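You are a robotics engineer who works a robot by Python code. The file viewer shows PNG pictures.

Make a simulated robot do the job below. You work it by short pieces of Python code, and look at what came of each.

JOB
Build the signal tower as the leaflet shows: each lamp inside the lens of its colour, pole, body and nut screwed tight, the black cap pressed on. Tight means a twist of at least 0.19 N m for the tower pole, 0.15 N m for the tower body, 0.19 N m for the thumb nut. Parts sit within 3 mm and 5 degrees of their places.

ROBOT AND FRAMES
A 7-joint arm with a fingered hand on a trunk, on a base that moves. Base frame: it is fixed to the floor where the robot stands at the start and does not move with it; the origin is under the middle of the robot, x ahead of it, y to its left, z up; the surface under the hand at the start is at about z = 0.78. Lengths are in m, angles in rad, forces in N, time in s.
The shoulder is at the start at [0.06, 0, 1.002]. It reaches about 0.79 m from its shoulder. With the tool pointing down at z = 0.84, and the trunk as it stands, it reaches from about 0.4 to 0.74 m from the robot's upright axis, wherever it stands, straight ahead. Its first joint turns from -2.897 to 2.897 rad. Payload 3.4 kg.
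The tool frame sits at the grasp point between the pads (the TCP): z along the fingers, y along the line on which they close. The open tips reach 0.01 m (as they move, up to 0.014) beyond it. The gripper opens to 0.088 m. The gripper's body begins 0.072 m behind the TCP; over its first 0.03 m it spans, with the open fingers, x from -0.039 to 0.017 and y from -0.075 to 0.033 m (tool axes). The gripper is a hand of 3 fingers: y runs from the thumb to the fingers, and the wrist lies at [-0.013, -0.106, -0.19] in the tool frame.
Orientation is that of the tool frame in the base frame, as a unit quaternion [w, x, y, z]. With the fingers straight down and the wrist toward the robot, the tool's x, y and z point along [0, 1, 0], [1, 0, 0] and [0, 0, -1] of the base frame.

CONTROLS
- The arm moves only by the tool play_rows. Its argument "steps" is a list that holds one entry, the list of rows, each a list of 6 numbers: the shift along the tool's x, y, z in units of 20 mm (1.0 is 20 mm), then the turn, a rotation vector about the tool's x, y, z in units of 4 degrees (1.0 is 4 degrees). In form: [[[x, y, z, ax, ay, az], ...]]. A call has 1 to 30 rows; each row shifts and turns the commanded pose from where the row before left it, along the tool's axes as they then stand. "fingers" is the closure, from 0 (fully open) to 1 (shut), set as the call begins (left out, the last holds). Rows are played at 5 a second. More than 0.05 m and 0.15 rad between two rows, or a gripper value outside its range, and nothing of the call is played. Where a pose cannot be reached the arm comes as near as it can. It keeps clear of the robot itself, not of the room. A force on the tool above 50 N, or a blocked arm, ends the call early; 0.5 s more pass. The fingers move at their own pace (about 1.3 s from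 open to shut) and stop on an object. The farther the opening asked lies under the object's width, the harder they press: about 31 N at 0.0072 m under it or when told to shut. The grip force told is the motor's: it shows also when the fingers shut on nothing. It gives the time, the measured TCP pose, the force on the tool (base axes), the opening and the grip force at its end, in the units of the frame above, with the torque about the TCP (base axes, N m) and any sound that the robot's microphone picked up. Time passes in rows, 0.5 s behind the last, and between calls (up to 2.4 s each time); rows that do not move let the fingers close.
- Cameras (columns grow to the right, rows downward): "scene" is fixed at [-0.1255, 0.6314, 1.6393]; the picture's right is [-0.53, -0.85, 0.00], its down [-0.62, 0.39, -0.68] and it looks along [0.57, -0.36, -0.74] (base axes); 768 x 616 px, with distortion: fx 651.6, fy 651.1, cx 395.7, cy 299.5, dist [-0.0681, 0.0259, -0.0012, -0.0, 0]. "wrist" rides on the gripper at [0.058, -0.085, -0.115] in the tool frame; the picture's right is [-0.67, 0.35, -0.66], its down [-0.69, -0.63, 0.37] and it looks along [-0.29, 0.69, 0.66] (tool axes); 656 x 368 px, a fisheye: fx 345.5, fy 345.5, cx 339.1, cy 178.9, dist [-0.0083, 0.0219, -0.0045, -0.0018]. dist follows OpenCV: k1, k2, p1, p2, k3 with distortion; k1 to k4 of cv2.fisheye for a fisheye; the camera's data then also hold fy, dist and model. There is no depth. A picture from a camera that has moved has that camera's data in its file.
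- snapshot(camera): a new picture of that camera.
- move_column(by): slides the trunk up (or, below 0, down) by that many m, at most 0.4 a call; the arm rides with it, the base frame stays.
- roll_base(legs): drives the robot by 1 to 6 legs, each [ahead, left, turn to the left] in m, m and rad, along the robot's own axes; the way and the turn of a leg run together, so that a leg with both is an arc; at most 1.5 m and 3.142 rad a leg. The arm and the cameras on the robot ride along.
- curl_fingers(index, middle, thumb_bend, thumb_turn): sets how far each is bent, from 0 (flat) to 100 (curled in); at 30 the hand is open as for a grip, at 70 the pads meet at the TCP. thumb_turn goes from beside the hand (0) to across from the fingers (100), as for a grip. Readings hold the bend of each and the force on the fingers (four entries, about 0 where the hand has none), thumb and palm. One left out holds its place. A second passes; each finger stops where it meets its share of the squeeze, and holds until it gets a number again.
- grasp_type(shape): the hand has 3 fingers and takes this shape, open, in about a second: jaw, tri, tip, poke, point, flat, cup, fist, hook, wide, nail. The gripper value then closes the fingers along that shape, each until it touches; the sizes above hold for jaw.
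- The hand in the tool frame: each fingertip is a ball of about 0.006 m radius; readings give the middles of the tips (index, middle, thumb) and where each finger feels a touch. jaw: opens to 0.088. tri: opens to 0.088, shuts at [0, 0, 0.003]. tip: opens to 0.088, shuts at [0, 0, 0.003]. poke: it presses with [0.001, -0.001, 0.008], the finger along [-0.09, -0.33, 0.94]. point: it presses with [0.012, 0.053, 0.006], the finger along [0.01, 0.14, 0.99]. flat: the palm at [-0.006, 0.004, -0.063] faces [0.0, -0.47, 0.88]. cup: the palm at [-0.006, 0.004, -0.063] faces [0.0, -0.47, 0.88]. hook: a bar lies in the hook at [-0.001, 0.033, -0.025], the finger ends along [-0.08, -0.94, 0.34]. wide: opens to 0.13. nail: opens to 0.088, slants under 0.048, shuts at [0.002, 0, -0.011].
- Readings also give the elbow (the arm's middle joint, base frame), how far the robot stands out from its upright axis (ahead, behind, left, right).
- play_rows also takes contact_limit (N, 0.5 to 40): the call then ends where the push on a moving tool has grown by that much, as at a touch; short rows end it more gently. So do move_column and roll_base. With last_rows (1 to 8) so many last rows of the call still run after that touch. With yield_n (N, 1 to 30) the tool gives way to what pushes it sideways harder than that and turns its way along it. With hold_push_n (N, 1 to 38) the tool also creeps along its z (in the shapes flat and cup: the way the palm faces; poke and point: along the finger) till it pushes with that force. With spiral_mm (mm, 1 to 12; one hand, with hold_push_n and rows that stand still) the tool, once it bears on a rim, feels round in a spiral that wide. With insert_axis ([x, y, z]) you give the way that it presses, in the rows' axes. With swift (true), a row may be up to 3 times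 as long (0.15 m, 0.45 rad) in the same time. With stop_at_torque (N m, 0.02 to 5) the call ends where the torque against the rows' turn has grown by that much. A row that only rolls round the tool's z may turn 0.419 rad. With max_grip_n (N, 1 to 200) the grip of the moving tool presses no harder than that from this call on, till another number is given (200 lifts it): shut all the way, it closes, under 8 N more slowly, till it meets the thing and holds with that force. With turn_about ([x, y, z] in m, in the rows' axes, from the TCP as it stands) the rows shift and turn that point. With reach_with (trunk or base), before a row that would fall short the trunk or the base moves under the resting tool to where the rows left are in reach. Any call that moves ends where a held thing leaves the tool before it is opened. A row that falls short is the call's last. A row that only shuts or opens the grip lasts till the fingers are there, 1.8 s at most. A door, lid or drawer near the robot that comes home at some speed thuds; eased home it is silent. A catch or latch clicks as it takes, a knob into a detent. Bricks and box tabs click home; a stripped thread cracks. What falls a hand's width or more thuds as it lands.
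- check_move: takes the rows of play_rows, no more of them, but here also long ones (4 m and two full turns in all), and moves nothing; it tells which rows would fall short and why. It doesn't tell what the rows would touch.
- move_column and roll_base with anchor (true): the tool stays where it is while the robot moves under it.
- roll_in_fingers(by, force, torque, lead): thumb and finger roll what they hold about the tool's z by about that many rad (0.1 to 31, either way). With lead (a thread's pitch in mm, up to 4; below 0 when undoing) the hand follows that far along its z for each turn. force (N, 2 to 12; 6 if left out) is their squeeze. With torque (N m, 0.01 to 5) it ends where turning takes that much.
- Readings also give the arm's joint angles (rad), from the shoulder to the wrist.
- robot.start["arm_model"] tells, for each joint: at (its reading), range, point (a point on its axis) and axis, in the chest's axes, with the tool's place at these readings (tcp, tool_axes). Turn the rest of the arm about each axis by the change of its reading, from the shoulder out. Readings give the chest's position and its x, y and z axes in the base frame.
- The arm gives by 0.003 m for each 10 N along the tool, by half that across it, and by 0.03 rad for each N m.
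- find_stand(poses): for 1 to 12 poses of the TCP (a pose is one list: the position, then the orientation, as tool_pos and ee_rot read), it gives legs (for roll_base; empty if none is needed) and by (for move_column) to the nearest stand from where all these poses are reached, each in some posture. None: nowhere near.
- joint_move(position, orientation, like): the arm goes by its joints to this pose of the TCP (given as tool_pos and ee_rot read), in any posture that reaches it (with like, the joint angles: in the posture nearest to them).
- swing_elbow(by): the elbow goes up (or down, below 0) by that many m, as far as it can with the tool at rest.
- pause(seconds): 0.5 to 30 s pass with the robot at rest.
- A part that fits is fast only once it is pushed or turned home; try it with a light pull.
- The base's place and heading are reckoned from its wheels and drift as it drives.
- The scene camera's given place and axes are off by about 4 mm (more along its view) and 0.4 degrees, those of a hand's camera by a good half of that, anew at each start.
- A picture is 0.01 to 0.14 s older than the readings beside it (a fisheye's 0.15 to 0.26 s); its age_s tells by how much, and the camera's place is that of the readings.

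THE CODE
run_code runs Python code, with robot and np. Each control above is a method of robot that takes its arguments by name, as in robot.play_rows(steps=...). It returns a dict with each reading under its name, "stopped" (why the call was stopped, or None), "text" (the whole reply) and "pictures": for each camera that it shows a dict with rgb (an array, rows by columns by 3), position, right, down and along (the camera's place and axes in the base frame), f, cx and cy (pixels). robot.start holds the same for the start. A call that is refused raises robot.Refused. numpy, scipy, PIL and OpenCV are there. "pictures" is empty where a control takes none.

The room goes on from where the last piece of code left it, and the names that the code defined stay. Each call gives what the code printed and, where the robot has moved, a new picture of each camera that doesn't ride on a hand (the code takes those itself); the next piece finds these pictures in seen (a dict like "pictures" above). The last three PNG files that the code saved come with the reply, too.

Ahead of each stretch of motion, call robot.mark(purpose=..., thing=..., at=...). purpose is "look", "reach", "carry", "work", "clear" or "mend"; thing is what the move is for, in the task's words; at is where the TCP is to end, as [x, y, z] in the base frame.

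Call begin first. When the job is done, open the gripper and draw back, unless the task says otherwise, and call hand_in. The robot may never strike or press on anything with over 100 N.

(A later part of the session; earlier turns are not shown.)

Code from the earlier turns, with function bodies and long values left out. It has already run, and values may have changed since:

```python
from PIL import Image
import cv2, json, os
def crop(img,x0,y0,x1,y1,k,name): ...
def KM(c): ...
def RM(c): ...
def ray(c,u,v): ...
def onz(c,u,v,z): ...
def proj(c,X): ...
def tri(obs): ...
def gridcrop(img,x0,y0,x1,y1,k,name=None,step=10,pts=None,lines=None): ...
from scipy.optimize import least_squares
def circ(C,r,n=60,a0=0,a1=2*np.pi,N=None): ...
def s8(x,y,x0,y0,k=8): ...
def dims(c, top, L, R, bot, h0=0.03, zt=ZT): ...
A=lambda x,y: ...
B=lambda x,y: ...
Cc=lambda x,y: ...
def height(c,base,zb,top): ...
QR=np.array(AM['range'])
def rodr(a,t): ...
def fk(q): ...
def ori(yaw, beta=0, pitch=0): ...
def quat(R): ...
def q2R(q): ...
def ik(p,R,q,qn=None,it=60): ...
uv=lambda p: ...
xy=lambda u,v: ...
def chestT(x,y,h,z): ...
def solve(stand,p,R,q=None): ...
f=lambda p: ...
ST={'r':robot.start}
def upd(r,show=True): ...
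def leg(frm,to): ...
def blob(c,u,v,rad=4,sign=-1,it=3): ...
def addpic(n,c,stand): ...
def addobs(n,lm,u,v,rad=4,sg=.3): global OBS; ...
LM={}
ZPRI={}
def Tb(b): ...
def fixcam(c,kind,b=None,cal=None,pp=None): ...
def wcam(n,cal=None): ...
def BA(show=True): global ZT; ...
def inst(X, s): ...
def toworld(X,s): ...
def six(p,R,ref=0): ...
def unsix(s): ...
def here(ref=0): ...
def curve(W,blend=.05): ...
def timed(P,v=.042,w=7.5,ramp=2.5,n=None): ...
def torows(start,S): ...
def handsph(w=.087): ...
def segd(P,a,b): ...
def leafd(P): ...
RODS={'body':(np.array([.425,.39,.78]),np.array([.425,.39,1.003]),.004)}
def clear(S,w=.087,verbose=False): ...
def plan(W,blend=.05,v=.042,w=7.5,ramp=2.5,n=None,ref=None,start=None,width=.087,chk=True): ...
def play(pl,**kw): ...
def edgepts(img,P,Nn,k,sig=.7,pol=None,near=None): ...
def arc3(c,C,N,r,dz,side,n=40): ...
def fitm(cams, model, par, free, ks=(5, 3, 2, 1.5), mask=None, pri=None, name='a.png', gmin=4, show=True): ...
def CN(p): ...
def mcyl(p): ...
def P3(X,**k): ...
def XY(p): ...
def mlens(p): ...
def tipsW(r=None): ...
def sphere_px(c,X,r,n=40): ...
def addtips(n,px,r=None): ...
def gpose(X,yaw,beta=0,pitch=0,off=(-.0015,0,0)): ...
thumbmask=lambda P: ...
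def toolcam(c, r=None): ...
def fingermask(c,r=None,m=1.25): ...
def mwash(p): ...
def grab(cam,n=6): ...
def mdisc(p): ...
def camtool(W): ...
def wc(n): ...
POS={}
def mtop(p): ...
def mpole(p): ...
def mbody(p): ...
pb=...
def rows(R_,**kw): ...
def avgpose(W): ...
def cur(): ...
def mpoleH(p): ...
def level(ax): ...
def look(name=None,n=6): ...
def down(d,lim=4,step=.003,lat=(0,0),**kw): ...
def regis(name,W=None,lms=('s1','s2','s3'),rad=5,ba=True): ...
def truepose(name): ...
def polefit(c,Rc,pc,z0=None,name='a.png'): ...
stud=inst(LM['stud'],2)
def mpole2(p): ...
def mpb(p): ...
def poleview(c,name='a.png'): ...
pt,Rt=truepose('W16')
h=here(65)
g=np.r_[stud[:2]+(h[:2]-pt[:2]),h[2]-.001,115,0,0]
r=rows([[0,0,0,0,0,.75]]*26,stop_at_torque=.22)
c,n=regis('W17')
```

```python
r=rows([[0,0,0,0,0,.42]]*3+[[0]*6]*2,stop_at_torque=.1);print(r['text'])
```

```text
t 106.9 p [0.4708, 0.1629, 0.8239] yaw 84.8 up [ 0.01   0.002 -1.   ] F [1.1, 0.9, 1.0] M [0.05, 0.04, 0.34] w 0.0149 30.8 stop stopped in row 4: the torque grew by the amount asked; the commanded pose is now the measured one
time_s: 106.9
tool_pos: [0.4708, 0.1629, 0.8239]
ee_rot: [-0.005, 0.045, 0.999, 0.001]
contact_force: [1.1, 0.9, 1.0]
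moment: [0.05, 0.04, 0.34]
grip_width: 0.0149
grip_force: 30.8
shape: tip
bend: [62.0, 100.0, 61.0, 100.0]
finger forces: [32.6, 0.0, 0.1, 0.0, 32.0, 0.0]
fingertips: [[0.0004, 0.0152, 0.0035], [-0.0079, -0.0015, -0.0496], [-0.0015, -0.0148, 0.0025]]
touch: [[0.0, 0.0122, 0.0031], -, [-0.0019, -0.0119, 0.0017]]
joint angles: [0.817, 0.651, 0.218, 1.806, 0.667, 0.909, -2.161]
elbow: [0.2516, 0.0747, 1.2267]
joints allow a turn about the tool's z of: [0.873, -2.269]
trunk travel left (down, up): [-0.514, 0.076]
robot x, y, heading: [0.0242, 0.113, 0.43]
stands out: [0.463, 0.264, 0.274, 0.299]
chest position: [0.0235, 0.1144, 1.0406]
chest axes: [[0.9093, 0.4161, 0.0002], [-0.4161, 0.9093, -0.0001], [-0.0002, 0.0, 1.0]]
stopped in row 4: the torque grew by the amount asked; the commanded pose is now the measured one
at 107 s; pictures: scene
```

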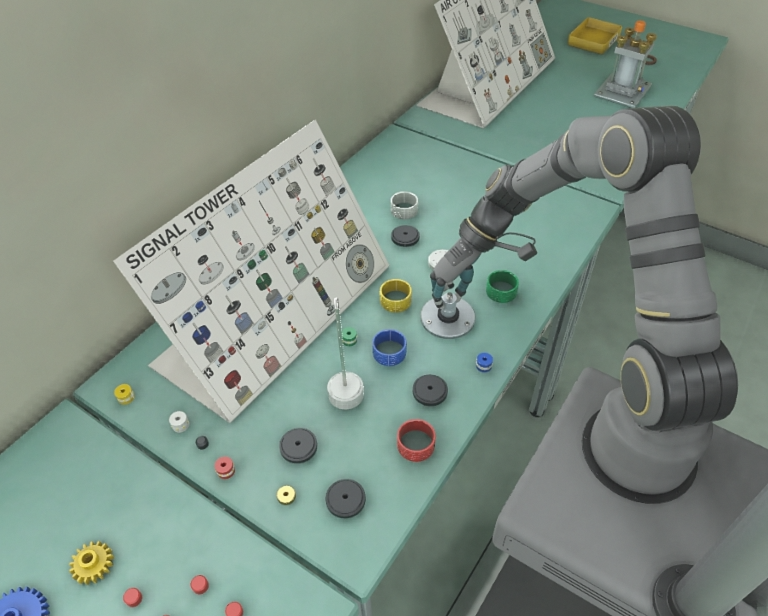

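```python
ZPRI['body']=(.0277,.001);addobs('W9','body',*proj(wc('W9'),XY(pb))[0],0,.3)
cs=wcam('S0');addobs('S0','body',*A(600,832),0,.7);BA();bo=inst(LM['body'],2);cs=wcam('S0')
s=least_squares(lambda h:proj(cs,np.r_[LM['body'][:2],h[0]])[0]-A(528,152),[1.]);print('rod top',s.x,s.fun,bo)
RODS['body']=(np.r_[LM['body'][:2],.78],np.r_[LM['body'][:2],s.x[0]],.003)
h=here(85);a=h.copy();a[2]=.94;a[4:]=0
pl=plan([a,np.r_[(h[:2]*.55+bo[:2]*.45),1.06,50],np.r_[bo[:2],1.05,40],np.r_[bo[:2],1.03,40]],blend=[.08,.08,.02],width=.035)
robot.mark(purpose='reach',thing='tower body',at=[float(bo[0]),float(bo[1]),.998])
r=play((pl[0],[[0]*6]+pl[1]),fingers=.6);print(r['joint angles'],r['fingertips'])
W,c=look('W18');gridcrop(W['rgb'],0,0,656,368,2,'b.png',step=40,pts=proj(c,[bo,np.r_[bo[:2],s.x[0]]]))
gridcrop(W['rgb'],140,190,400,350,5,'a.png',step=20,pts=proj(c,[bo,np.r_[bo[:2],s.x[0]]]))
```

```text
cost 44.3 n 79 ZT 0.7807 +- 0.0005
s [-0.0022 -0.0034 -0.0001  0.004  -0.0057  0.0002] 
w [-0.0028 -0.0021 -0.0008 -0.0006 -0.0018  0.0001] [0.0004 0.0004 0.0006 0.0017 0.0016 0.0017] 
b {0: array([0., 0., 0.]), 1: array([ 0.0008, -0.0007, -0.0014]), 2: array([ 0.0007, -0.0026, -0.0009])}
 big ('W14', 's1') [0.9435 0.856 ]
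rod top [1.004] [ 0.3109 -0.0328] [0.4242 0.3923 0.8085]
clear {'leaf': (0.146, 0, 6), 'wall': (0.341, 12, 5), 'body': (0.024, 12, 9)} ikerr 0.0000 q [-0.05 -0.05  0.09  1.99  0.15  0.56 -0.23]
13 rows; every row is in reach
fingertips at the last pose, as now bent (base frame): [[0.44, 0.403, 1.026], [0.431, 0.386, 1.079], [0.418, 0.382, 1.027]]
t 111.8 p [0.4288, 0.3916, 1.0273] yaw 39.3 up [-0.003 -0.001 -1.   ] F [-0.1, 0.3, 0.2] M [-0.01, 0.0, 0.01] w 0.0365 0.2 stop None
  err [ 0.0046 -0.0007 -0.0027 -0.6706 -0.1526  0.0545]
[0.492, -0.033, 0.62, 1.979, 0.176, 0.553, -0.244] [[-0.0005, 0.0235, 0.0028], [-0.0067, -0.0027, -0.0399], [0.0003, -0.0247, 0.0017]]
at 112 s; pictures: scene, b.png, a.png
```

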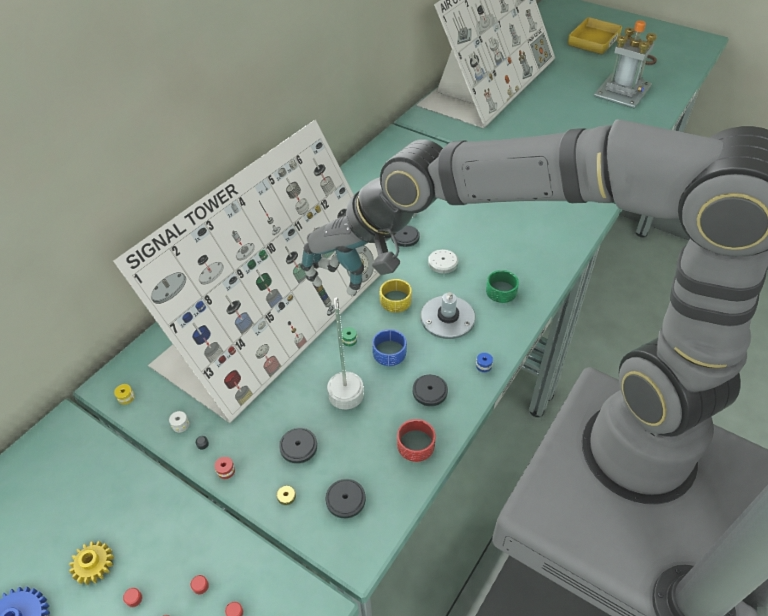

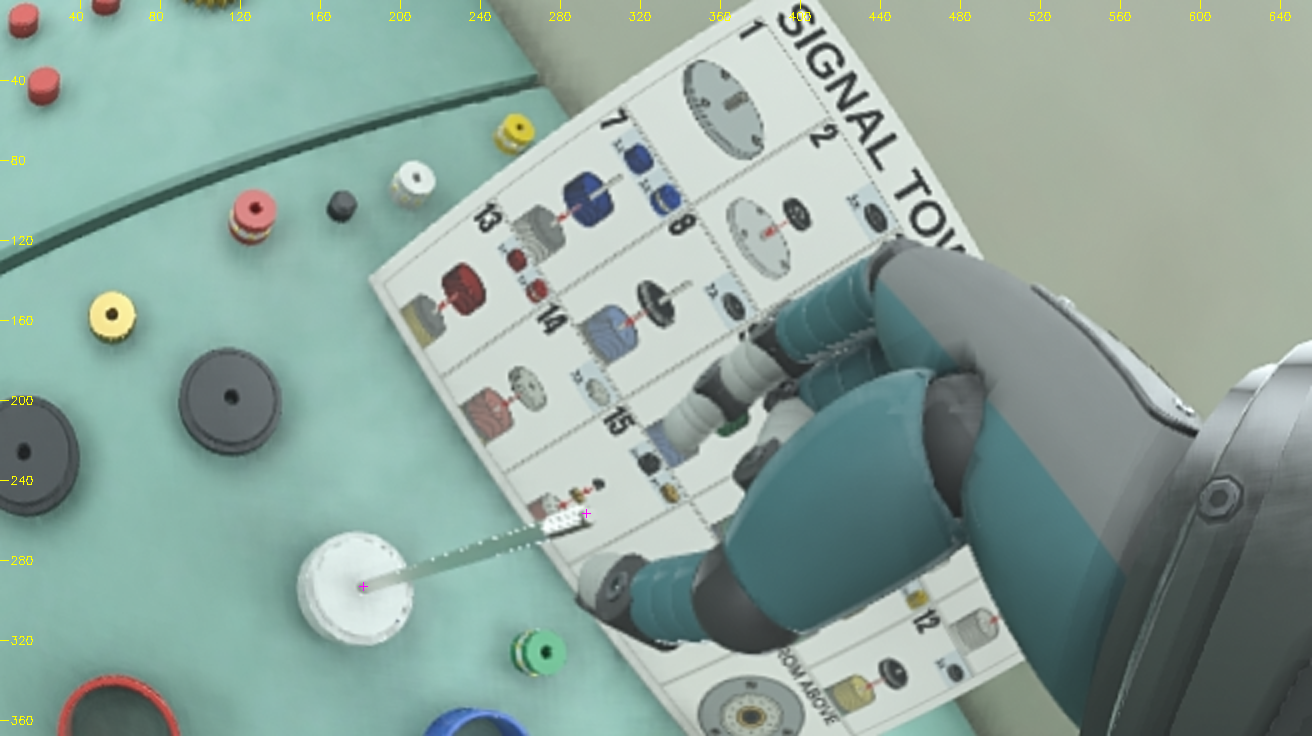

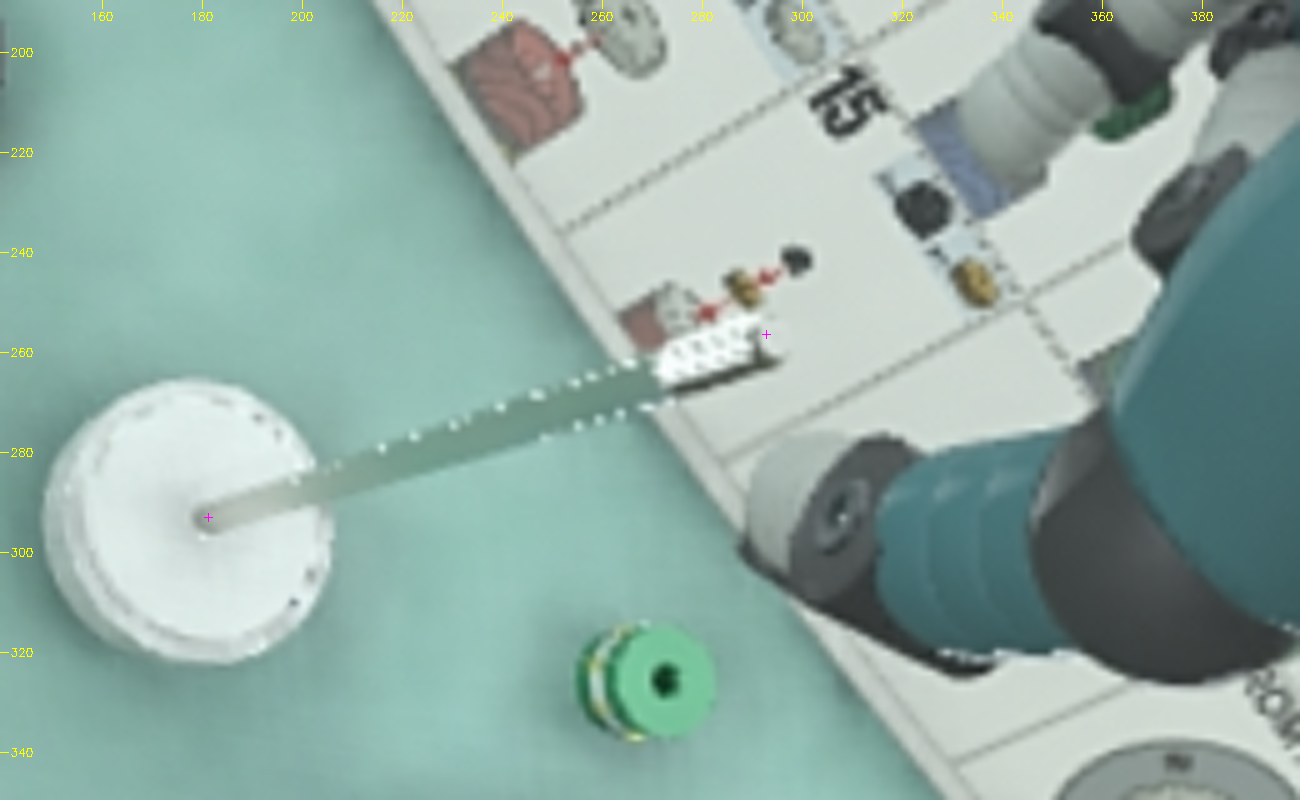

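```python
for lm,rad in dict(discB=5,discC=5,nut=5,rlamp=4,wlamp=3.5,ylamp=3.2,glamp=5).items():addobs('W18',lm,*proj(c,inst(LM[lm],2))[0],rad,.35)
addobs('W18','body',181.3,293.6,0,.5)
BA();c=wc('W18');bo=inst(LM['body'],2);print(bo)
s=least_squares(lambda h:proj(c,np.r_[bo[:2],h[0]])[0]-[294.3,256.5],[1.]);print('rod top',s.x,s.fun)
for n in('glamp','blamp','rlamp','wlamp','ylamp','discA','discB','discC','discD','nut','cover'):POS[n]=LM[n].copy()
pt,Rt=truepose('W18');d=cur()[0]-pt
g=np.r_[np.r_[bo[:2],.9985]+d,40,0,0]
r=play(plan([g],v=.015,chk=False),fingers=.72)
W,c=look();pc,Rc=cur();print(Rc.T@(np.r_[bo[:2],pc[2]]-pc),r['fingertips'])
gridcrop(W['rgb'],160,170,400,340,5,'a.png',step=20,pts=proj(c,[bo,np.r_[bo[:2],s.x[0]]]))
```

```text
cost 50.6 n 87 ZT 0.7807 +- 0.0005
s [-0.0029 -0.0034  0.0042  0.004  -0.0046 -0.0001] 
w [-0.0028 -0.002  -0.0007  0.     -0.002  -0.0007] [0.0004 0.0004 0.0005 0.0015 0.0015 0.0014] 
b {0: array([0., 0., 0.]), 1: array([ 0.0002, -0.0006, -0.0012]), 2: array([ 0.0004, -0.0027,  0.0001])}
 big ('W5', 'lf2') [ 0.4602 -2.0428]
 big ('W14', 's1') [0.95  0.849]
[0.4246 0.3921 0.8083]
rod top [1.005] [0.213  0.6162]
t 113.4 p [0.4251, 0.3918, 0.9988] yaw 39.8 up [ 0.005 -0.003 -1.   ] F [0.8, -0.7, -0.1] M [0.01, 0.05, 0.04] w 0.024 0.1 stop None
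  err [ 0.0004  0.0001  0.0007 -0.158   0.3113  0.1457]
[ 0.0003 -0.0009  0.    ] [[-0.0005, 0.0179, 0.0029], [-0.0068, -0.0028, -0.039], [0.0005, -0.0195, 0.003]]
at 113 s; pictures: scene, a.png
```

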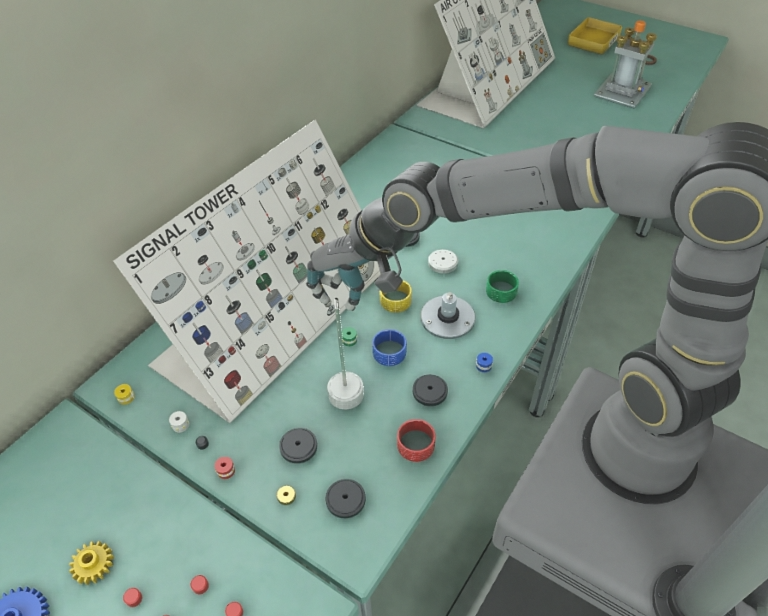

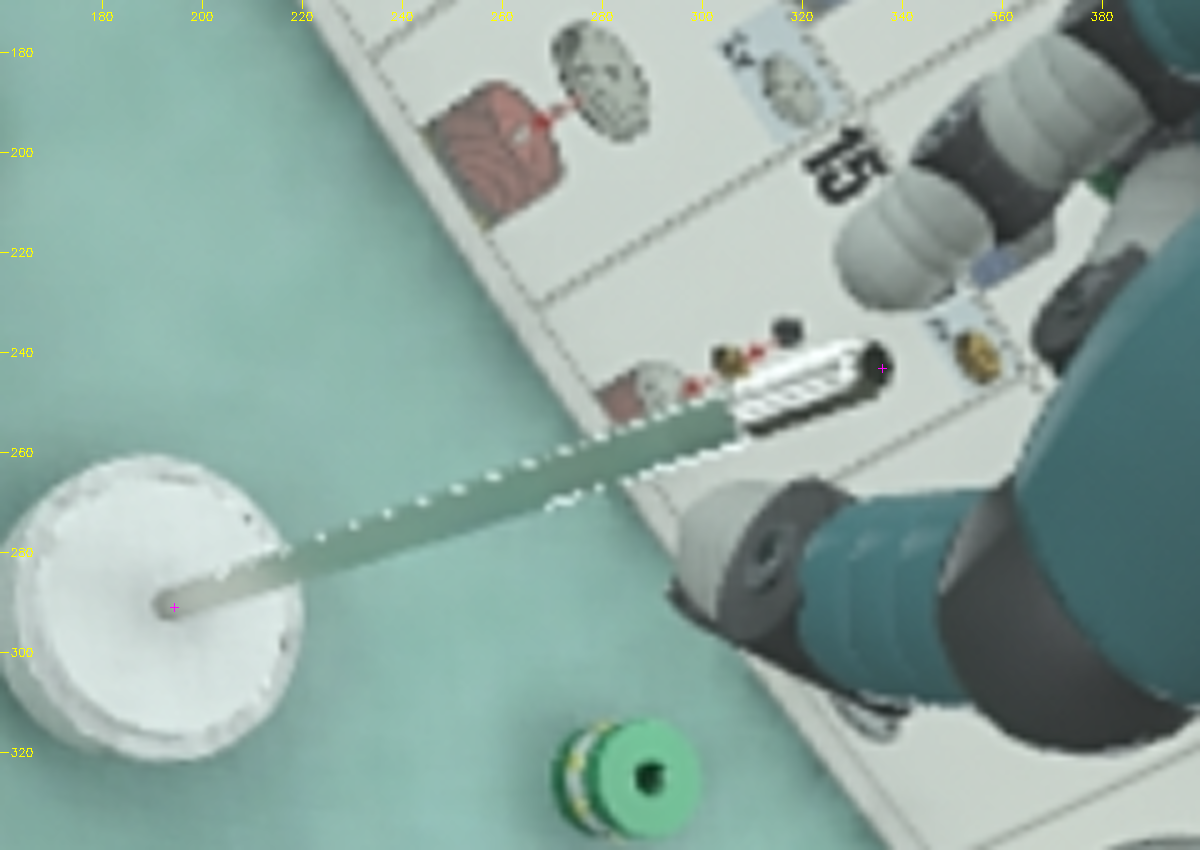

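```python
r=rows([[0]*6]*4,fingers=1,max_grip_n=10);print(r['fingertips'],r.get('touch'),r['finger forces'])
W,c=look();zg=cur()[0][2]
if r['grip_force']>6 and r.get('touch') and r['touch'][0] and r['touch'][2]:
    robot.mark(purpose='carry',thing='tower body',at=[float(stud[0]),float(stud[1]),1.06])
    h=here(40);a=h.copy();a[2]+=.05
    r=play(plan([a],v=.012,chk=False));print(r['fingertips'],r.get('touch'),r['finger forces'])
W2_,c2=look()
Image.fromarray(np.hstack([gridcrop(w['rgb'],140,190,380,340,3,None,step=20) for w in(W,W2_)])).save('a.png')
```

```text
t 115.6 p [0.4251, 0.3916, 0.9988] yaw 39.8 up [ 0.005 -0.003 -1.   ] F [0.1, -0.2, -0.4] M [-0.02, 0.02, 0.01] w 0.0018 4.5 stop None
[[0.0015, 0.0075, 0.0031], [-0.0074, -0.0037, -0.0474], [0.0002, -0.0063, 0.0015]] [[0.003, 0.0037, 0.0028], None, [0.0034, -0.0017, 0.0025]] [3.0, 0.0, 0.0, 0.1, 3.0, 0.0]
at 116 s; pictures: scene, a.png
```

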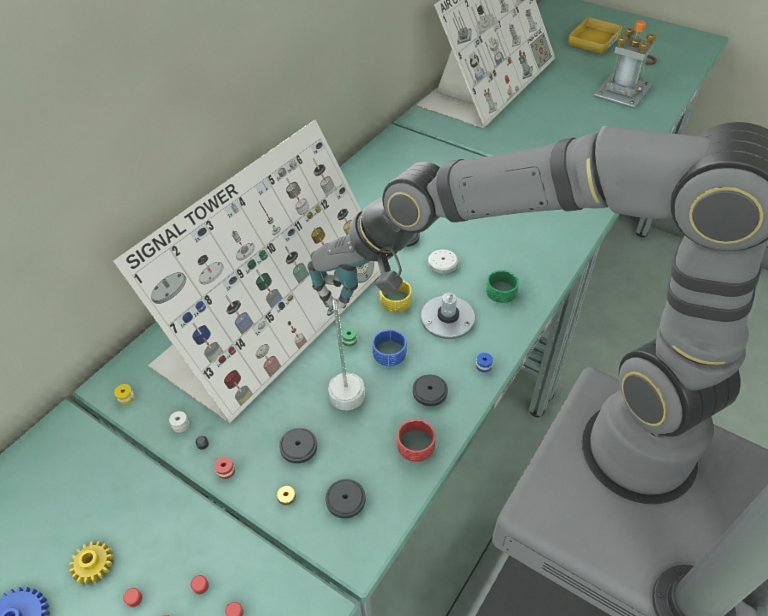

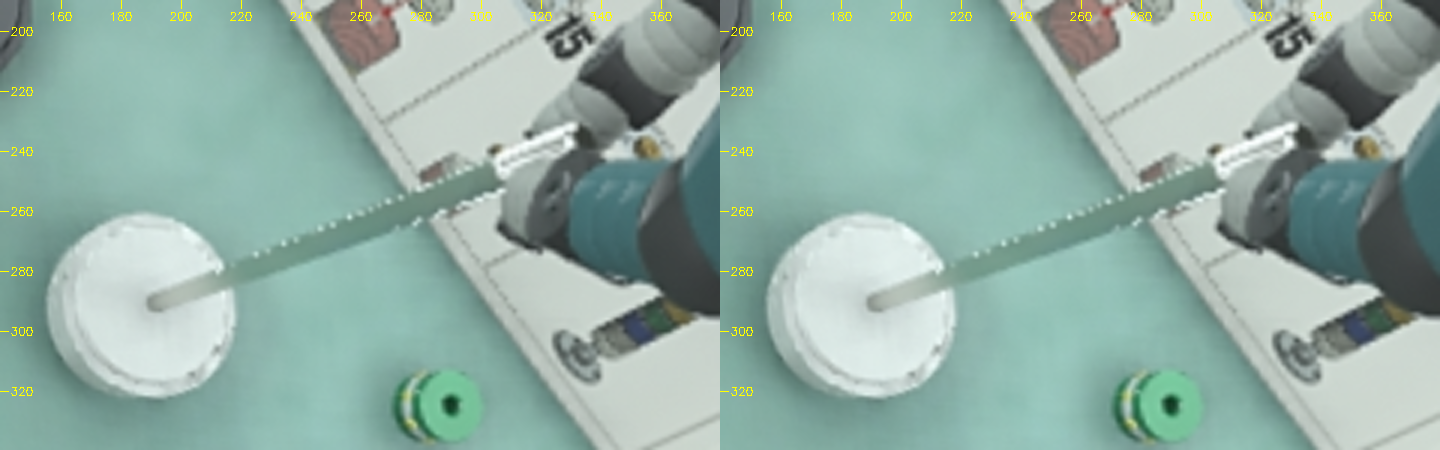

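```python
r=ST['r'];Rc_=np.array(r['chest axes']).T
for cz in(1.04,.96,.92,.88,.84):
  for be in (27,):
    c_=np.r_[r['chest position'][:2],cz];tw=np.r_[stud[:2],.85]
    q,e=solve((c_,Rc_),tw,ori(60,be));out=[];m6=9;mj=0
    for sg in(1,-1):
        qq=q.copy();a=60
        while abs(a)<260:
            q2,e=ik(Rc_.T@(tw-c_),Rc_.T@ori(a+sg*5,be),qq,it=18)
            if e>.001 or np.abs(q2-qq).max()>.5 or (np.minimum(q2-QR[:,0],QR[:,1]-q2)<.08).any():break
            m6=min(m6,abs(q2[5]));mj=max(mj,np.abs(q2-qq).max());qq=q2;a+=sg*5
        out.append((a,qq.round(1)))
    print(cz,be,out,'min j6 %.2f'%m6,'max step %.2f'%mj)
```

```text
1.04 27 [(210, array([ 0.2,  0.8,  0.1,  1.5, -0.6,  1.5, -2.9])), (-25, array([ 0.4,  0.3, -0.1,  2.5,  2.7,  0.4, -2.2]))] min j6 0.38 max step 0.22
0.96 27 [(120, array([ 0.5,  0.9,  0. ,  1. ,  0.3,  1.9, -2. ])), (-25, array([ 0.5, -0. ,  0. ,  2.4,  1.9,  0.1, -1.3]))] min j6 0.14 max step 0.20
0.92 27 [(110, array([ 0.5,  0.8,  0.1,  1. ,  0.4,  1.9, -1.8])), (-105, array([ 2. , -1.3,  1.4,  2. ,  0.7,  1.1,  1.7]))] min j6 0.12 max step 0.43
0.88 27 [(100, array([ 0.6,  0.7,  0.1,  1. ,  0.5,  1.9, -1.7])), (-125, array([-0. ,  0.3, -0.1,  1.7, -0.7,  1.6,  2.9]))] min j6 0.27 max step 0.31
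0.84 27 [(90, array([ 0.6,  0.7,  0.1,  1.1,  0.6,  1.9, -1.5])), (-130, array([-0. ,  0.3, -0. ,  1.6, -0.6,  1.7,  2.9]))] min j6 0.41 max step 0.26
at 116 s; pictures: none, as the robot has not moved
```

```python
BE=27
def xh(yaw): return np.array([-np.sin(np.radians(yaw)),np.cos(np.radians(yaw)),0])
def side(X,yaw,be,back=0,up=0,pitch=0,off=(-.0016,0,.003)):
    return gpose(np.array(X)-back*xh(yaw)+[0,0,up],yaw,be,pitch,off)
robot.mark(purpose='mend',thing='tower body',at=[float(bo[0]),float(bo[1]),.797])
G=np.r_[bo[:2],.794]
Wp=[side(G,42,3,.035,.2),side(G,60,14,.045,.17),side(G,80,25,.04,.11),side(G,100,BE,.028,.04)]
pl=plan(Wp,blend=.03,width=.07)
r=play((pl[0],[[0]*6]+pl[1]),fingers=.3)
r=upd(robot.grasp_type(shape='jaw'));print(r['fingertips'],r['joint angles'])
W,c=look('W19');gridcrop(W['rgb'],0,0,656,368,2,'b.png',step=40,pts=proj(c,[bo,np.r_[bo[:2],1.005]]))
```

```text
clear {'leaf': (0.062, 11, 0), 'wall': (0.24, 11, 0), 'body': (0.027, 0, 6)} ikerr 0.0000 q [ 0.1   1.03  0.02  1.14  0.71  1.38 -1.54]
12 rows; every row is in reach
fingertips at the last pose, as now bent (base frame): [[0.448, 0.405, 0.835], [0.479, 0.399, 0.876], [0.452, 0.391, 0.836]]
t 120.5 p [0.4523, 0.3969, 0.8375] yaw 100.4 up [ 0.451  0.002 -0.893] F [0.3, 0.5, -1.0] M [-0.04, -0.03, 0.02] w 0.064 0.0 stop None
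  err [ 0.0002 -0.0001  0.0001  0.3523 -0.1929 -0.1086]
t 121.4 p [0.4522, 0.3972, 0.8379] yaw 100.4 up [ 0.451  0.002 -0.893] F [-0.7, -0.1, -0.6] M [0.0, -0.01, 0.0] w 0.0799 0.1 stop None
[[0.0048, 0.0478, 0.0025], [-0.0088, 0.0445, 0.004], [0.0003, -0.0498, 0.0005]] [0.403, 1.107, 0.555, 1.131, 0.243, 1.279, -1.323]
at 122 s; pictures: scene, b.png
```

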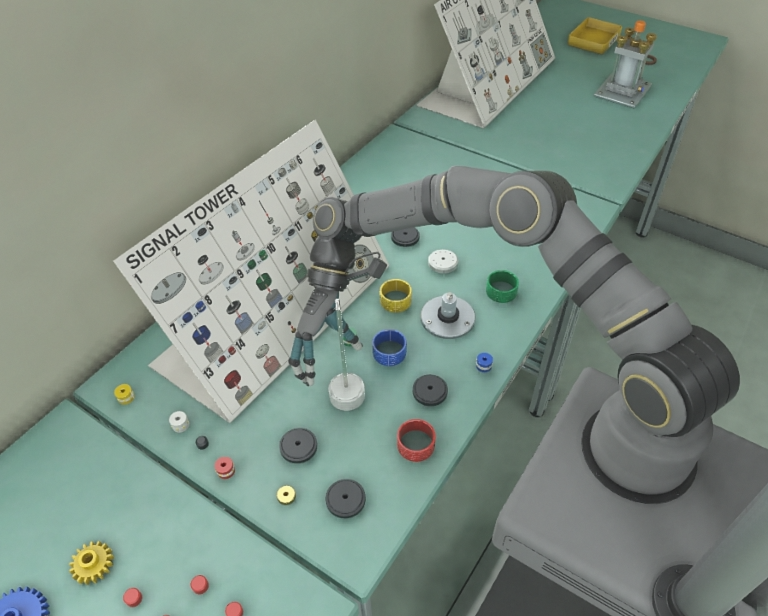

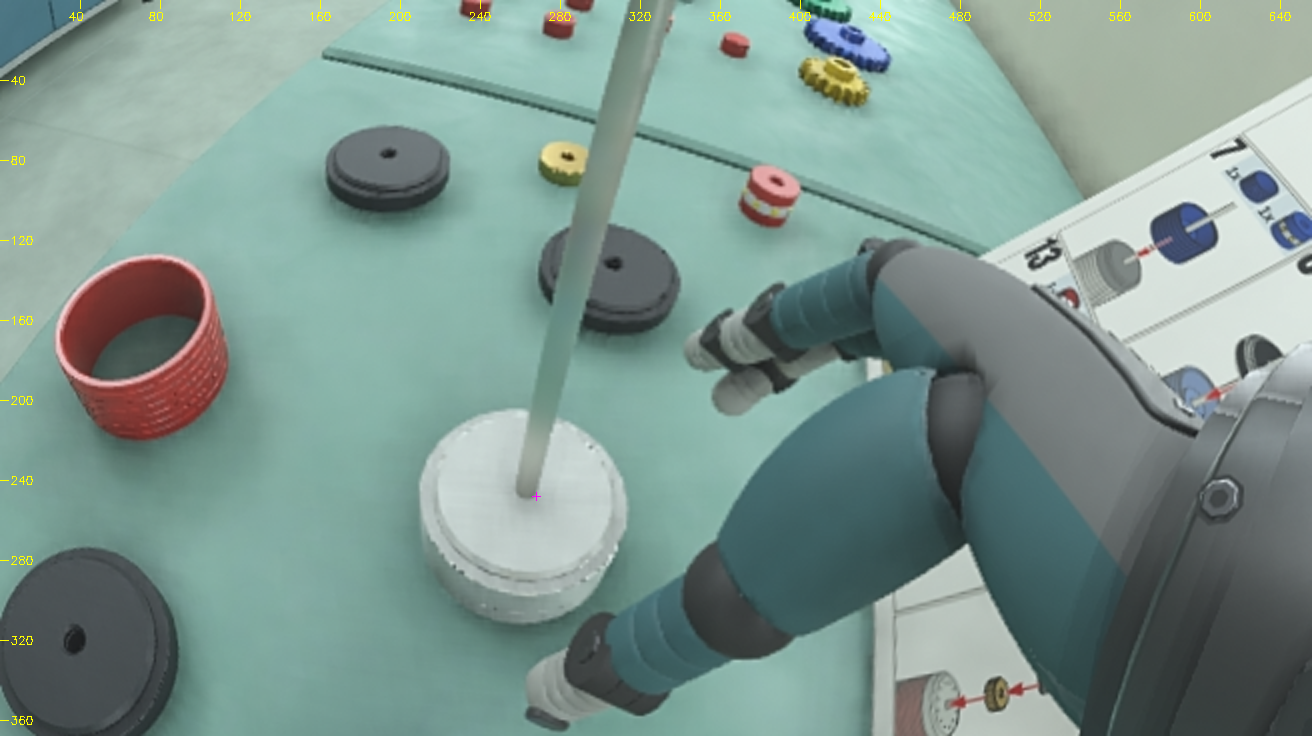

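```python
for lm,rad in dict(discB=5,discC=5,discD=8,rlamp=4).items():addobs('W19',lm,*proj(c,inst(LM[lm],2))[0],rad,.45)
BA();c=wc('W19')
def mbody(p):
    C,N=CN(p);N=N/np.linalg.norm(N);return [(C,N,p['r'],-p['hs'],(80,280)),(C,N,p['rb'],-p['h'],(-70,70)),(C,N,p['rs'],0,(-80,80)),(C,N,p['rr'],0,(-70,70))]+[('line',C+N*.01,C+N*p.get('L',.11),p['rr'],s) for s in(1,-1)]
pb=fitm(c,mbody,P3(onz(c,263,246,.8083),r=.028,rb=.028,h=.0275,hs=.0034,rs=.0232,rr=.003,nx=0,ny=0),['x','y','z','h','rb','hs','rs'],name='a.png',ks=(4,3,2,1.5),gmin=1.5,pri=dict(hs=.0003,z=.0007))
pt,Rt=truepose('W19');d=cur()[0]-pt;print(d)
G=np.r_[pb['x'],pb['y'],.794]+d
pl=plan([side(G,100,BE,.004,.012),side(G,100,BE)],blend=.02,v=.02,width=.075)
robot.mark(purpose='reach',thing='tower body',at=[float(x) for x in pl[0][-1][:3]])
r=play(pl,fingers=.12)
W,c=look();pc,Rc=cur();gridcrop(W['rgb'],0,0,656,368,2,'b.png',step=40)
p=fitm(c,mbody,pb,['x','y'],name=None,mask=fingermask(c),gmin=1.5);print(XY(p)-(pc+Rc@[-.0016,0,.003]))
```

```text
cost 54.4 n 91 ZT 0.7810 +- 0.0005
s [-0.0029 -0.0042  0.0044  0.0035 -0.0044  0.    ] 
w [-0.0027 -0.0019 -0.0005 -0.0001 -0.002  -0.0006] [0.0004 0.0003 0.0005 0.0014 0.0015 0.0014] 
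b {0: array([0., 0., 0.]), 1: array([ 0.    , -0.0007, -0.0013]), 2: array([ 0.0005, -0.0029,  0.0002])}
 big ('W5', 'lf2') [ 0.4388 -2.0937]
 big ('W14', 's1') [0.9543 0.8375]
{'x': ((0.4216), 0.0001), 'y': ((0.3917), 0.0002), 'z': ((0.8084), 0.0005), 'h': ((0.0267), 0.0004), 'rb': ((0.0281), 0.0001), 'hs': ((0.0037), 0.0002), 'rs': ((0.0233), 0.0001)} med res px 0.13 n 221
[-0.0002  0.      0.0006]
clear {'leaf': (0.063, 0, 0), 'wall': (0.244, 0, 0), 'body': (0.009, 5, 4)} ikerr 0.0000 q [ 0.12  1.    0.06  1.33  0.71  1.24 -1.63]
6 rows; every row is in reach
fingertips at the last pose, as now bent (base frame): [[0.407, 0.438, 0.798], [0.419, 0.442, 0.79], [0.43, 0.343, 0.797]]
t 123.3 p [0.4226, 0.3915, 0.8001] yaw 99.8 up [ 0.457 -0.008 -0.889] F [0.1, 0.5, -0.4] M [-0.03, 0.04, 0.0] w 0.0801 0.0 stop None
  err [ 0.0012 -0.0002  0.0021 -0.2133  0.1923  0.4657]
{'x': ((0.4224), 0.0), 'y': ((0.3917), 0.0)} med res px 0.21 n 132
[-0.0002  0.0003  0.0125]
at 123 s; pictures: scene, a.png, b.png
```

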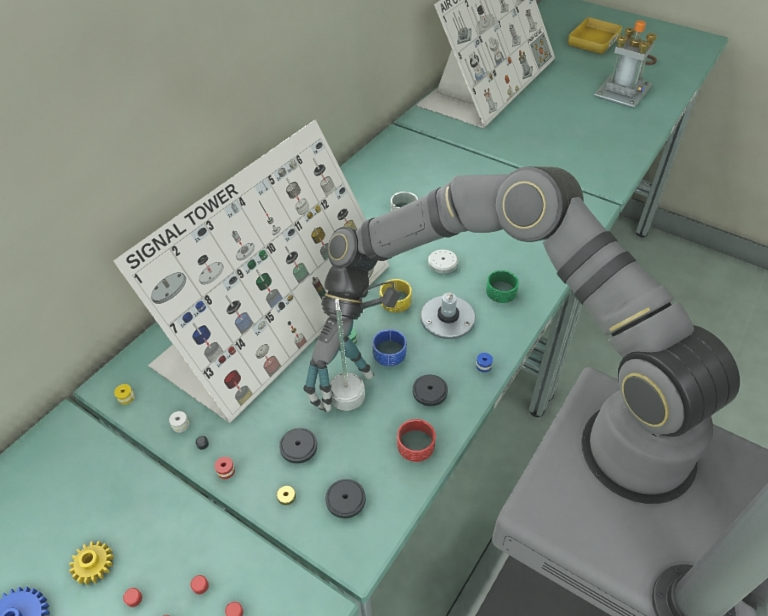

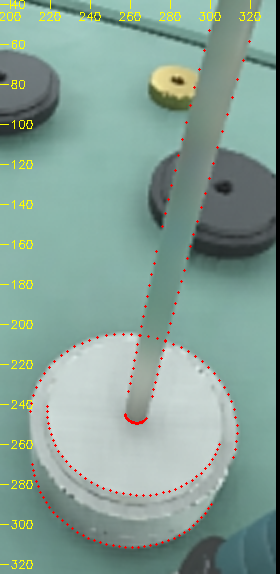

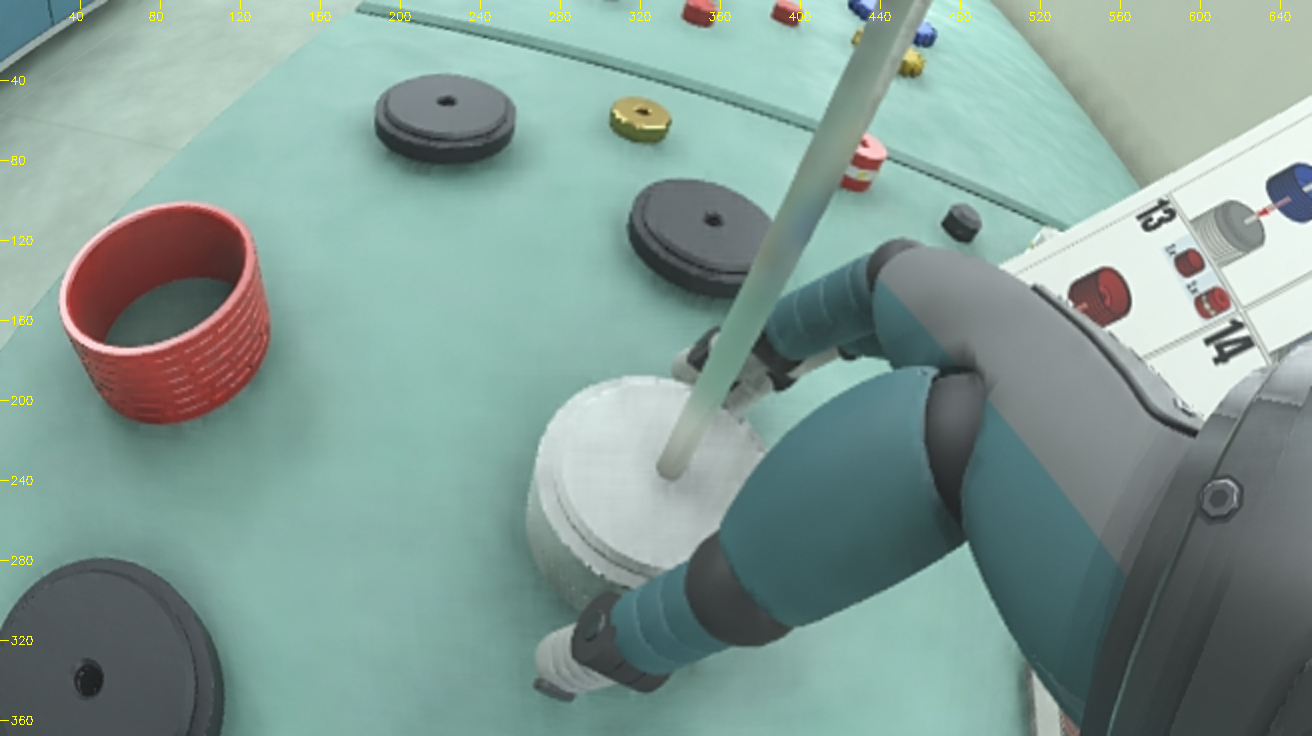

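```python
def close(F,n=5,shift=(0,0,0)):
    pc,Rc=cur();first=np.r_[Rc.T@np.array(shift,float)/.02,0,0,0]
    r=rows([first]+[[0]*6]*(n-1),fingers=1,max_grip_n=F);print(r['fingertips'],r.get('touch'),r['finger forces']);return r
r=close(14,5,(0,0,-.001))
W,c=look();pc,Rc=cur();gridcrop(W['rgb'],0,0,656,368,2,'b.png',step=40)
def thumbm(P):
    import matplotlib.path as mp
    return mp.Path([(656,368),(656,150),(520,135),(455,114),(432,122),(372,145),(330,175),(322,200),(345,218),(385,218),(357,262),(340,275),(285,285),(262,320),(270,368)]).contains_points(P)
try: thumbm(np.zeros((1,2)))
except Exception as e:
    print(e)
def polymask(poly):
    m=np.zeros((368,656),np.uint8);cv2.fillPoly(m,[np.array(poly,np.int32)],1)
    return lambda P:m[np.clip(P[:,1].round().astype(int),0,367),np.clip(P[:,0].round().astype(int),0,655)]>0
bodym=polymask([(656,368),(656,150),(520,135),(455,114),(432,122),(385,140),(385,218),(357,262),(340,275),(285,285),(262,320),(270,368)])
def mbodyH(p):
    C,N=CN(p);N=N/np.linalg.norm(N);return [(C,N,p['r'],-p['hs'],(80,280)),(C,N,p['rb'],-p['h'],(-70,70)),(C,N,p['rs'],0,(-80,80)),(C,N,p['rr'],0,(-70,70))]+[('line',C+N*a,C+N*b,p['rr'],s) for s in(1,-1) for a,b in((.005,.02),(.05,.1))]
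p=fitm(c,mbodyH,pb,['x','y','z','nx','ny'],name='a.png',mask=bodym,gmin=1.5,pri=dict(z=.0007));C,N=CN(p);print('top in tool',Rc.T@(C-pc),'axis',Rc.T@N);PB0=(p,Rc.T@(C-pc),Rc.T@N)
```

```text
t 124.8 p [0.4217, 0.3927, 0.7971] yaw 99.8 up [ 0.457 -0.008 -0.889] F [0.0, -0.2, 0.1] M [-0.02, 0.01, -0.01] w 0.0603 0.1 stop None
[[0.0054, 0.0362, 0.0042], [-0.0089, 0.0325, 0.0037], [-0.0002, -0.0352, 0.0031]] None [0.0, 0.0, 0.0, 0.1, 0.1, 0.1]
No module named 'matplotlib'
{'x': ((0.4218), 0.0), 'y': ((0.3898), 0.0001), 'z': ((0.8094), 0.0002), 'nx': ((0.0039), 0.0006), 'ny': ((0.0023), 0.0028)} med res px 0.20 n 212
top in tool [ 0.0053 -0.0016 -0.011 ] axis [ 0.4529 -0.0054 -0.8916]
at 126 s; pictures: scene, b.png, a.png
```

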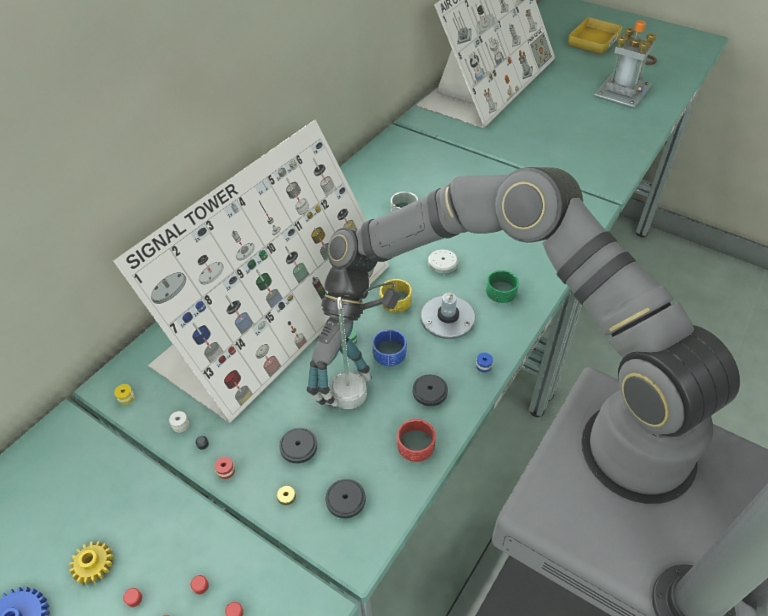

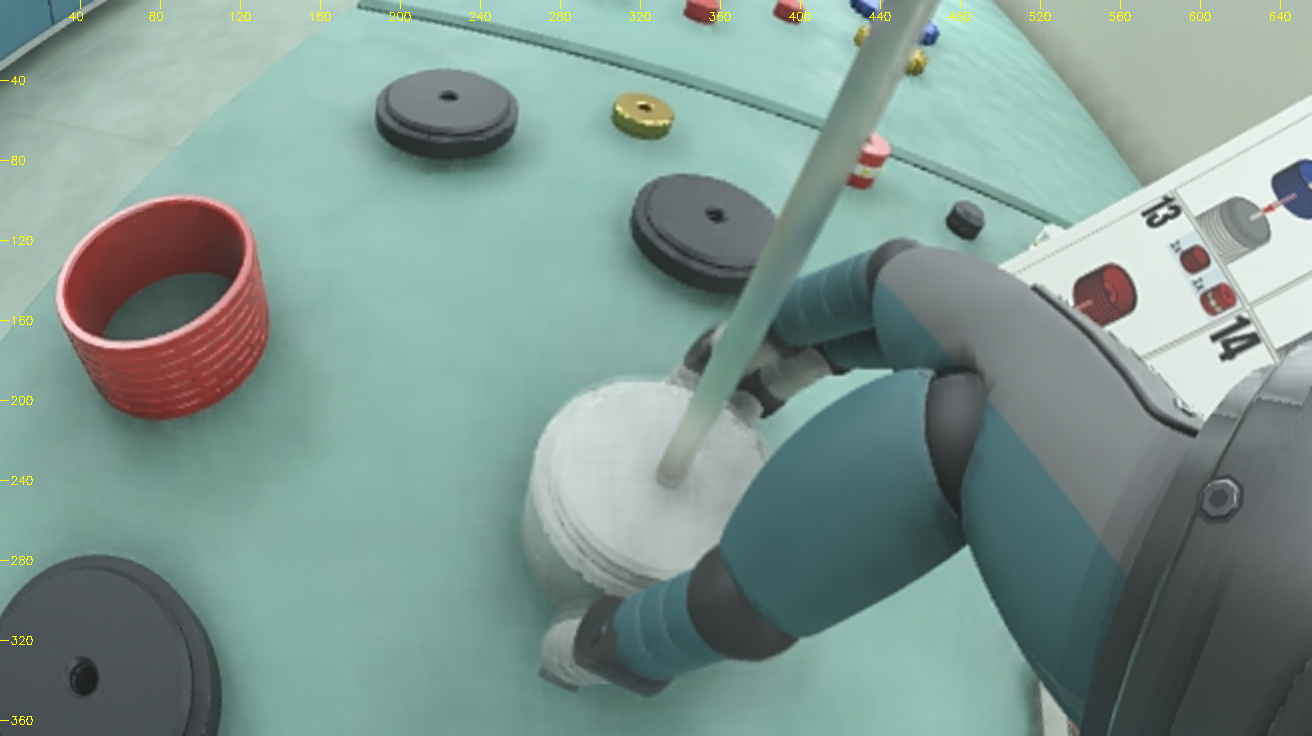

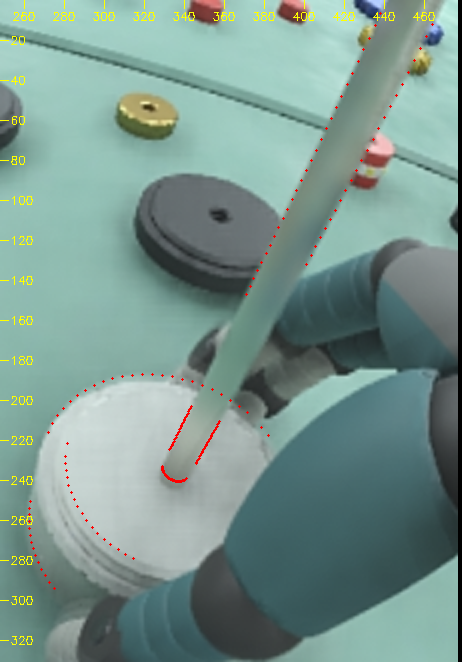

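```python
r=upd(robot.pause(seconds=.5));print(r['fingertips'],r.get('touch'),r['finger forces'])
W,c=look();pc,Rc=cur();zgb=pc[2]
p=fitm(c,mbodyH,dict(pb,y=.388),['x','y','z','nx','ny'],name='a.png',mask=bodym,gmin=1.5,pri=dict(z=.0007),ks=(6,4,3,2,1.5));C,N=CN(p);print('top in tool',Rc.T@(C-pc),'axis',Rc.T@N);PB0=(p,Rc.T@(C-pc),Rc.T@N)
```

```text
t 126.7 p [0.4217, 0.3928, 0.797] yaw 99.9 up [ 0.457 -0.006 -0.889] F [0.1, 0.0, -0.2] M [-0.01, 0.02, 0.01] w 0.0513 14.0 stop None
[[0.0055, 0.0268, 0.003], [-0.0096, 0.0289, 0.0027], [-0.0002, -0.0352, 0.0031]] [[0.0045, 0.0225, 0.0027], [-0.0092, 0.0237, 0.0033], [-0.0009, -0.0314, 0.0032]] [7.7, 3.4, 0.1, 0.0, 11.1, 0.0]
{'x': ((0.4231), 0.0), 'y': ((0.3879), 0.0001), 'z': ((0.8091), 0.0002), 'nx': ((0.002), 0.0005), 'ny': ((0.0005), 0.002)} med res px 0.14 n 208
top in tool [ 0.0043 -0.0038 -0.0113] axis [ 0.4549 -0.0053 -0.8906]
at 127 s; pictures: scene, a.png
```

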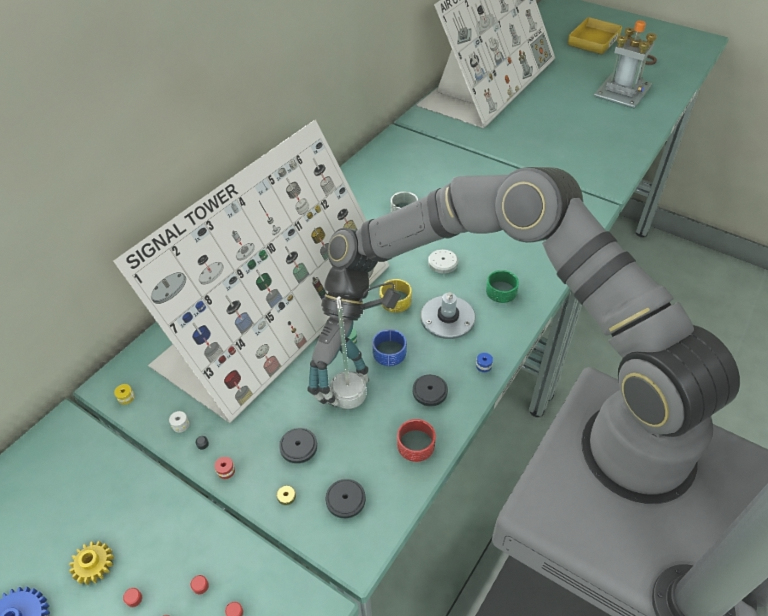

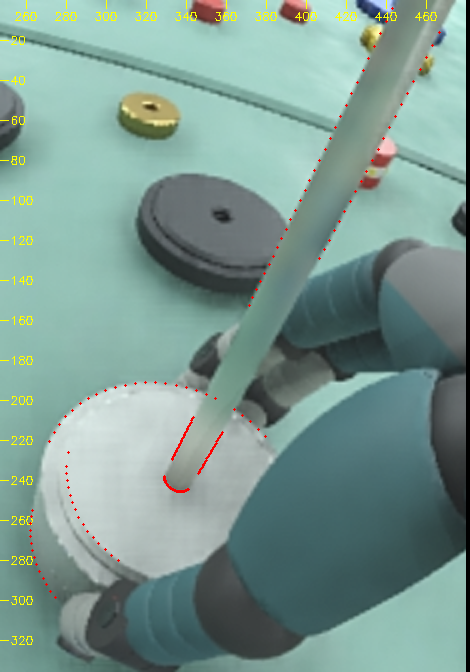

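```python
stud=inst(LM['stud'],2);ax=PB0[2]/np.linalg.norm(PB0[2]);offB=PB0[1]-ax*.0275;be,pi_=level(ax);print(stud,offB,be,pi_)
del RODS['body']
h=here(100);a=h.copy();a[2]=.872
Y0=175
g=gpose([stud[0],stud[1],.8415+.008],Y0,be,pi_,offB);g1=g.copy();g1[2]+=.018
pl=plan([a,g1,g],blend=[.05,.03],width=.056,v=.035)
RODS['tower']=(np.r_[LM['stud'][:2],.86],np.r_[LM['stud'][:2],1.066],.003)
S=list(pl[0][::2])+[g]+[gpose([stud[0],stud[1],.835],y,be,pi_,offB) for y in np.arange(Y0,-41,-15)]
print(len(S),robot.check_move(steps=[torows(cur(),S)])['text'])
for y0,y1 in((Y0,120),(120,60),(60,-15)):clear([gpose([stud[0],stud[1],.835],y,be,pi_,offB) for y in np.arange(y0,y1-1,-10)],.056)
```

```text
[0.4728 0.1624 0.8063] [-0.0082 -0.0036  0.0132] 27.055985951703146 0.3023775530122709
clear {'leaf': (0.073, 0, 0), 'wall': (0.233, 8, 0)} ikerr 0.0000 q [ 0.21  0.96 -0.01  1.17 -0.17  1.77 -2.65]
15 rows; every row is in reach
fingertips at the last pose, as now bent (base frame): [[0.442, 0.159, 0.864], [0.442, 0.171, 0.857], [0.504, 0.158, 0.862]]
24 every row is in reach
fingertips at the last pose, as now bent (base frame): [[0.503, 0.151, 0.85], [0.496, 0.14, 0.843], [0.449, 0.183, 0.848]]
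clear {'leaf': (0.071, 2, 0), 'wall': (0.248, 1, 0), 'tower': (-0.041, 3, 15)} ikerr 0.0000 q [ 0.45  1.06  0.03  1.03  0.27  1.78 -2.07]
clear {'leaf': (0.104, 0, 0), 'wall': (0.283, 0, 0), 'tower': (-0.008, 0, 15)} ikerr 0.0000 q [ 0.7   0.73  0.01  1.63  0.8   1.18 -1.62]
clear {'leaf': (0.127, 1, 5), 'wall': (0.379, 0, 4), 'tower': (0.013, 0, 4)} ikerr 0.0000 q [ 0.68  0.32  0.06  2.36  2.09  0.43 -1.87]
at 127 s; pictures: scene
```

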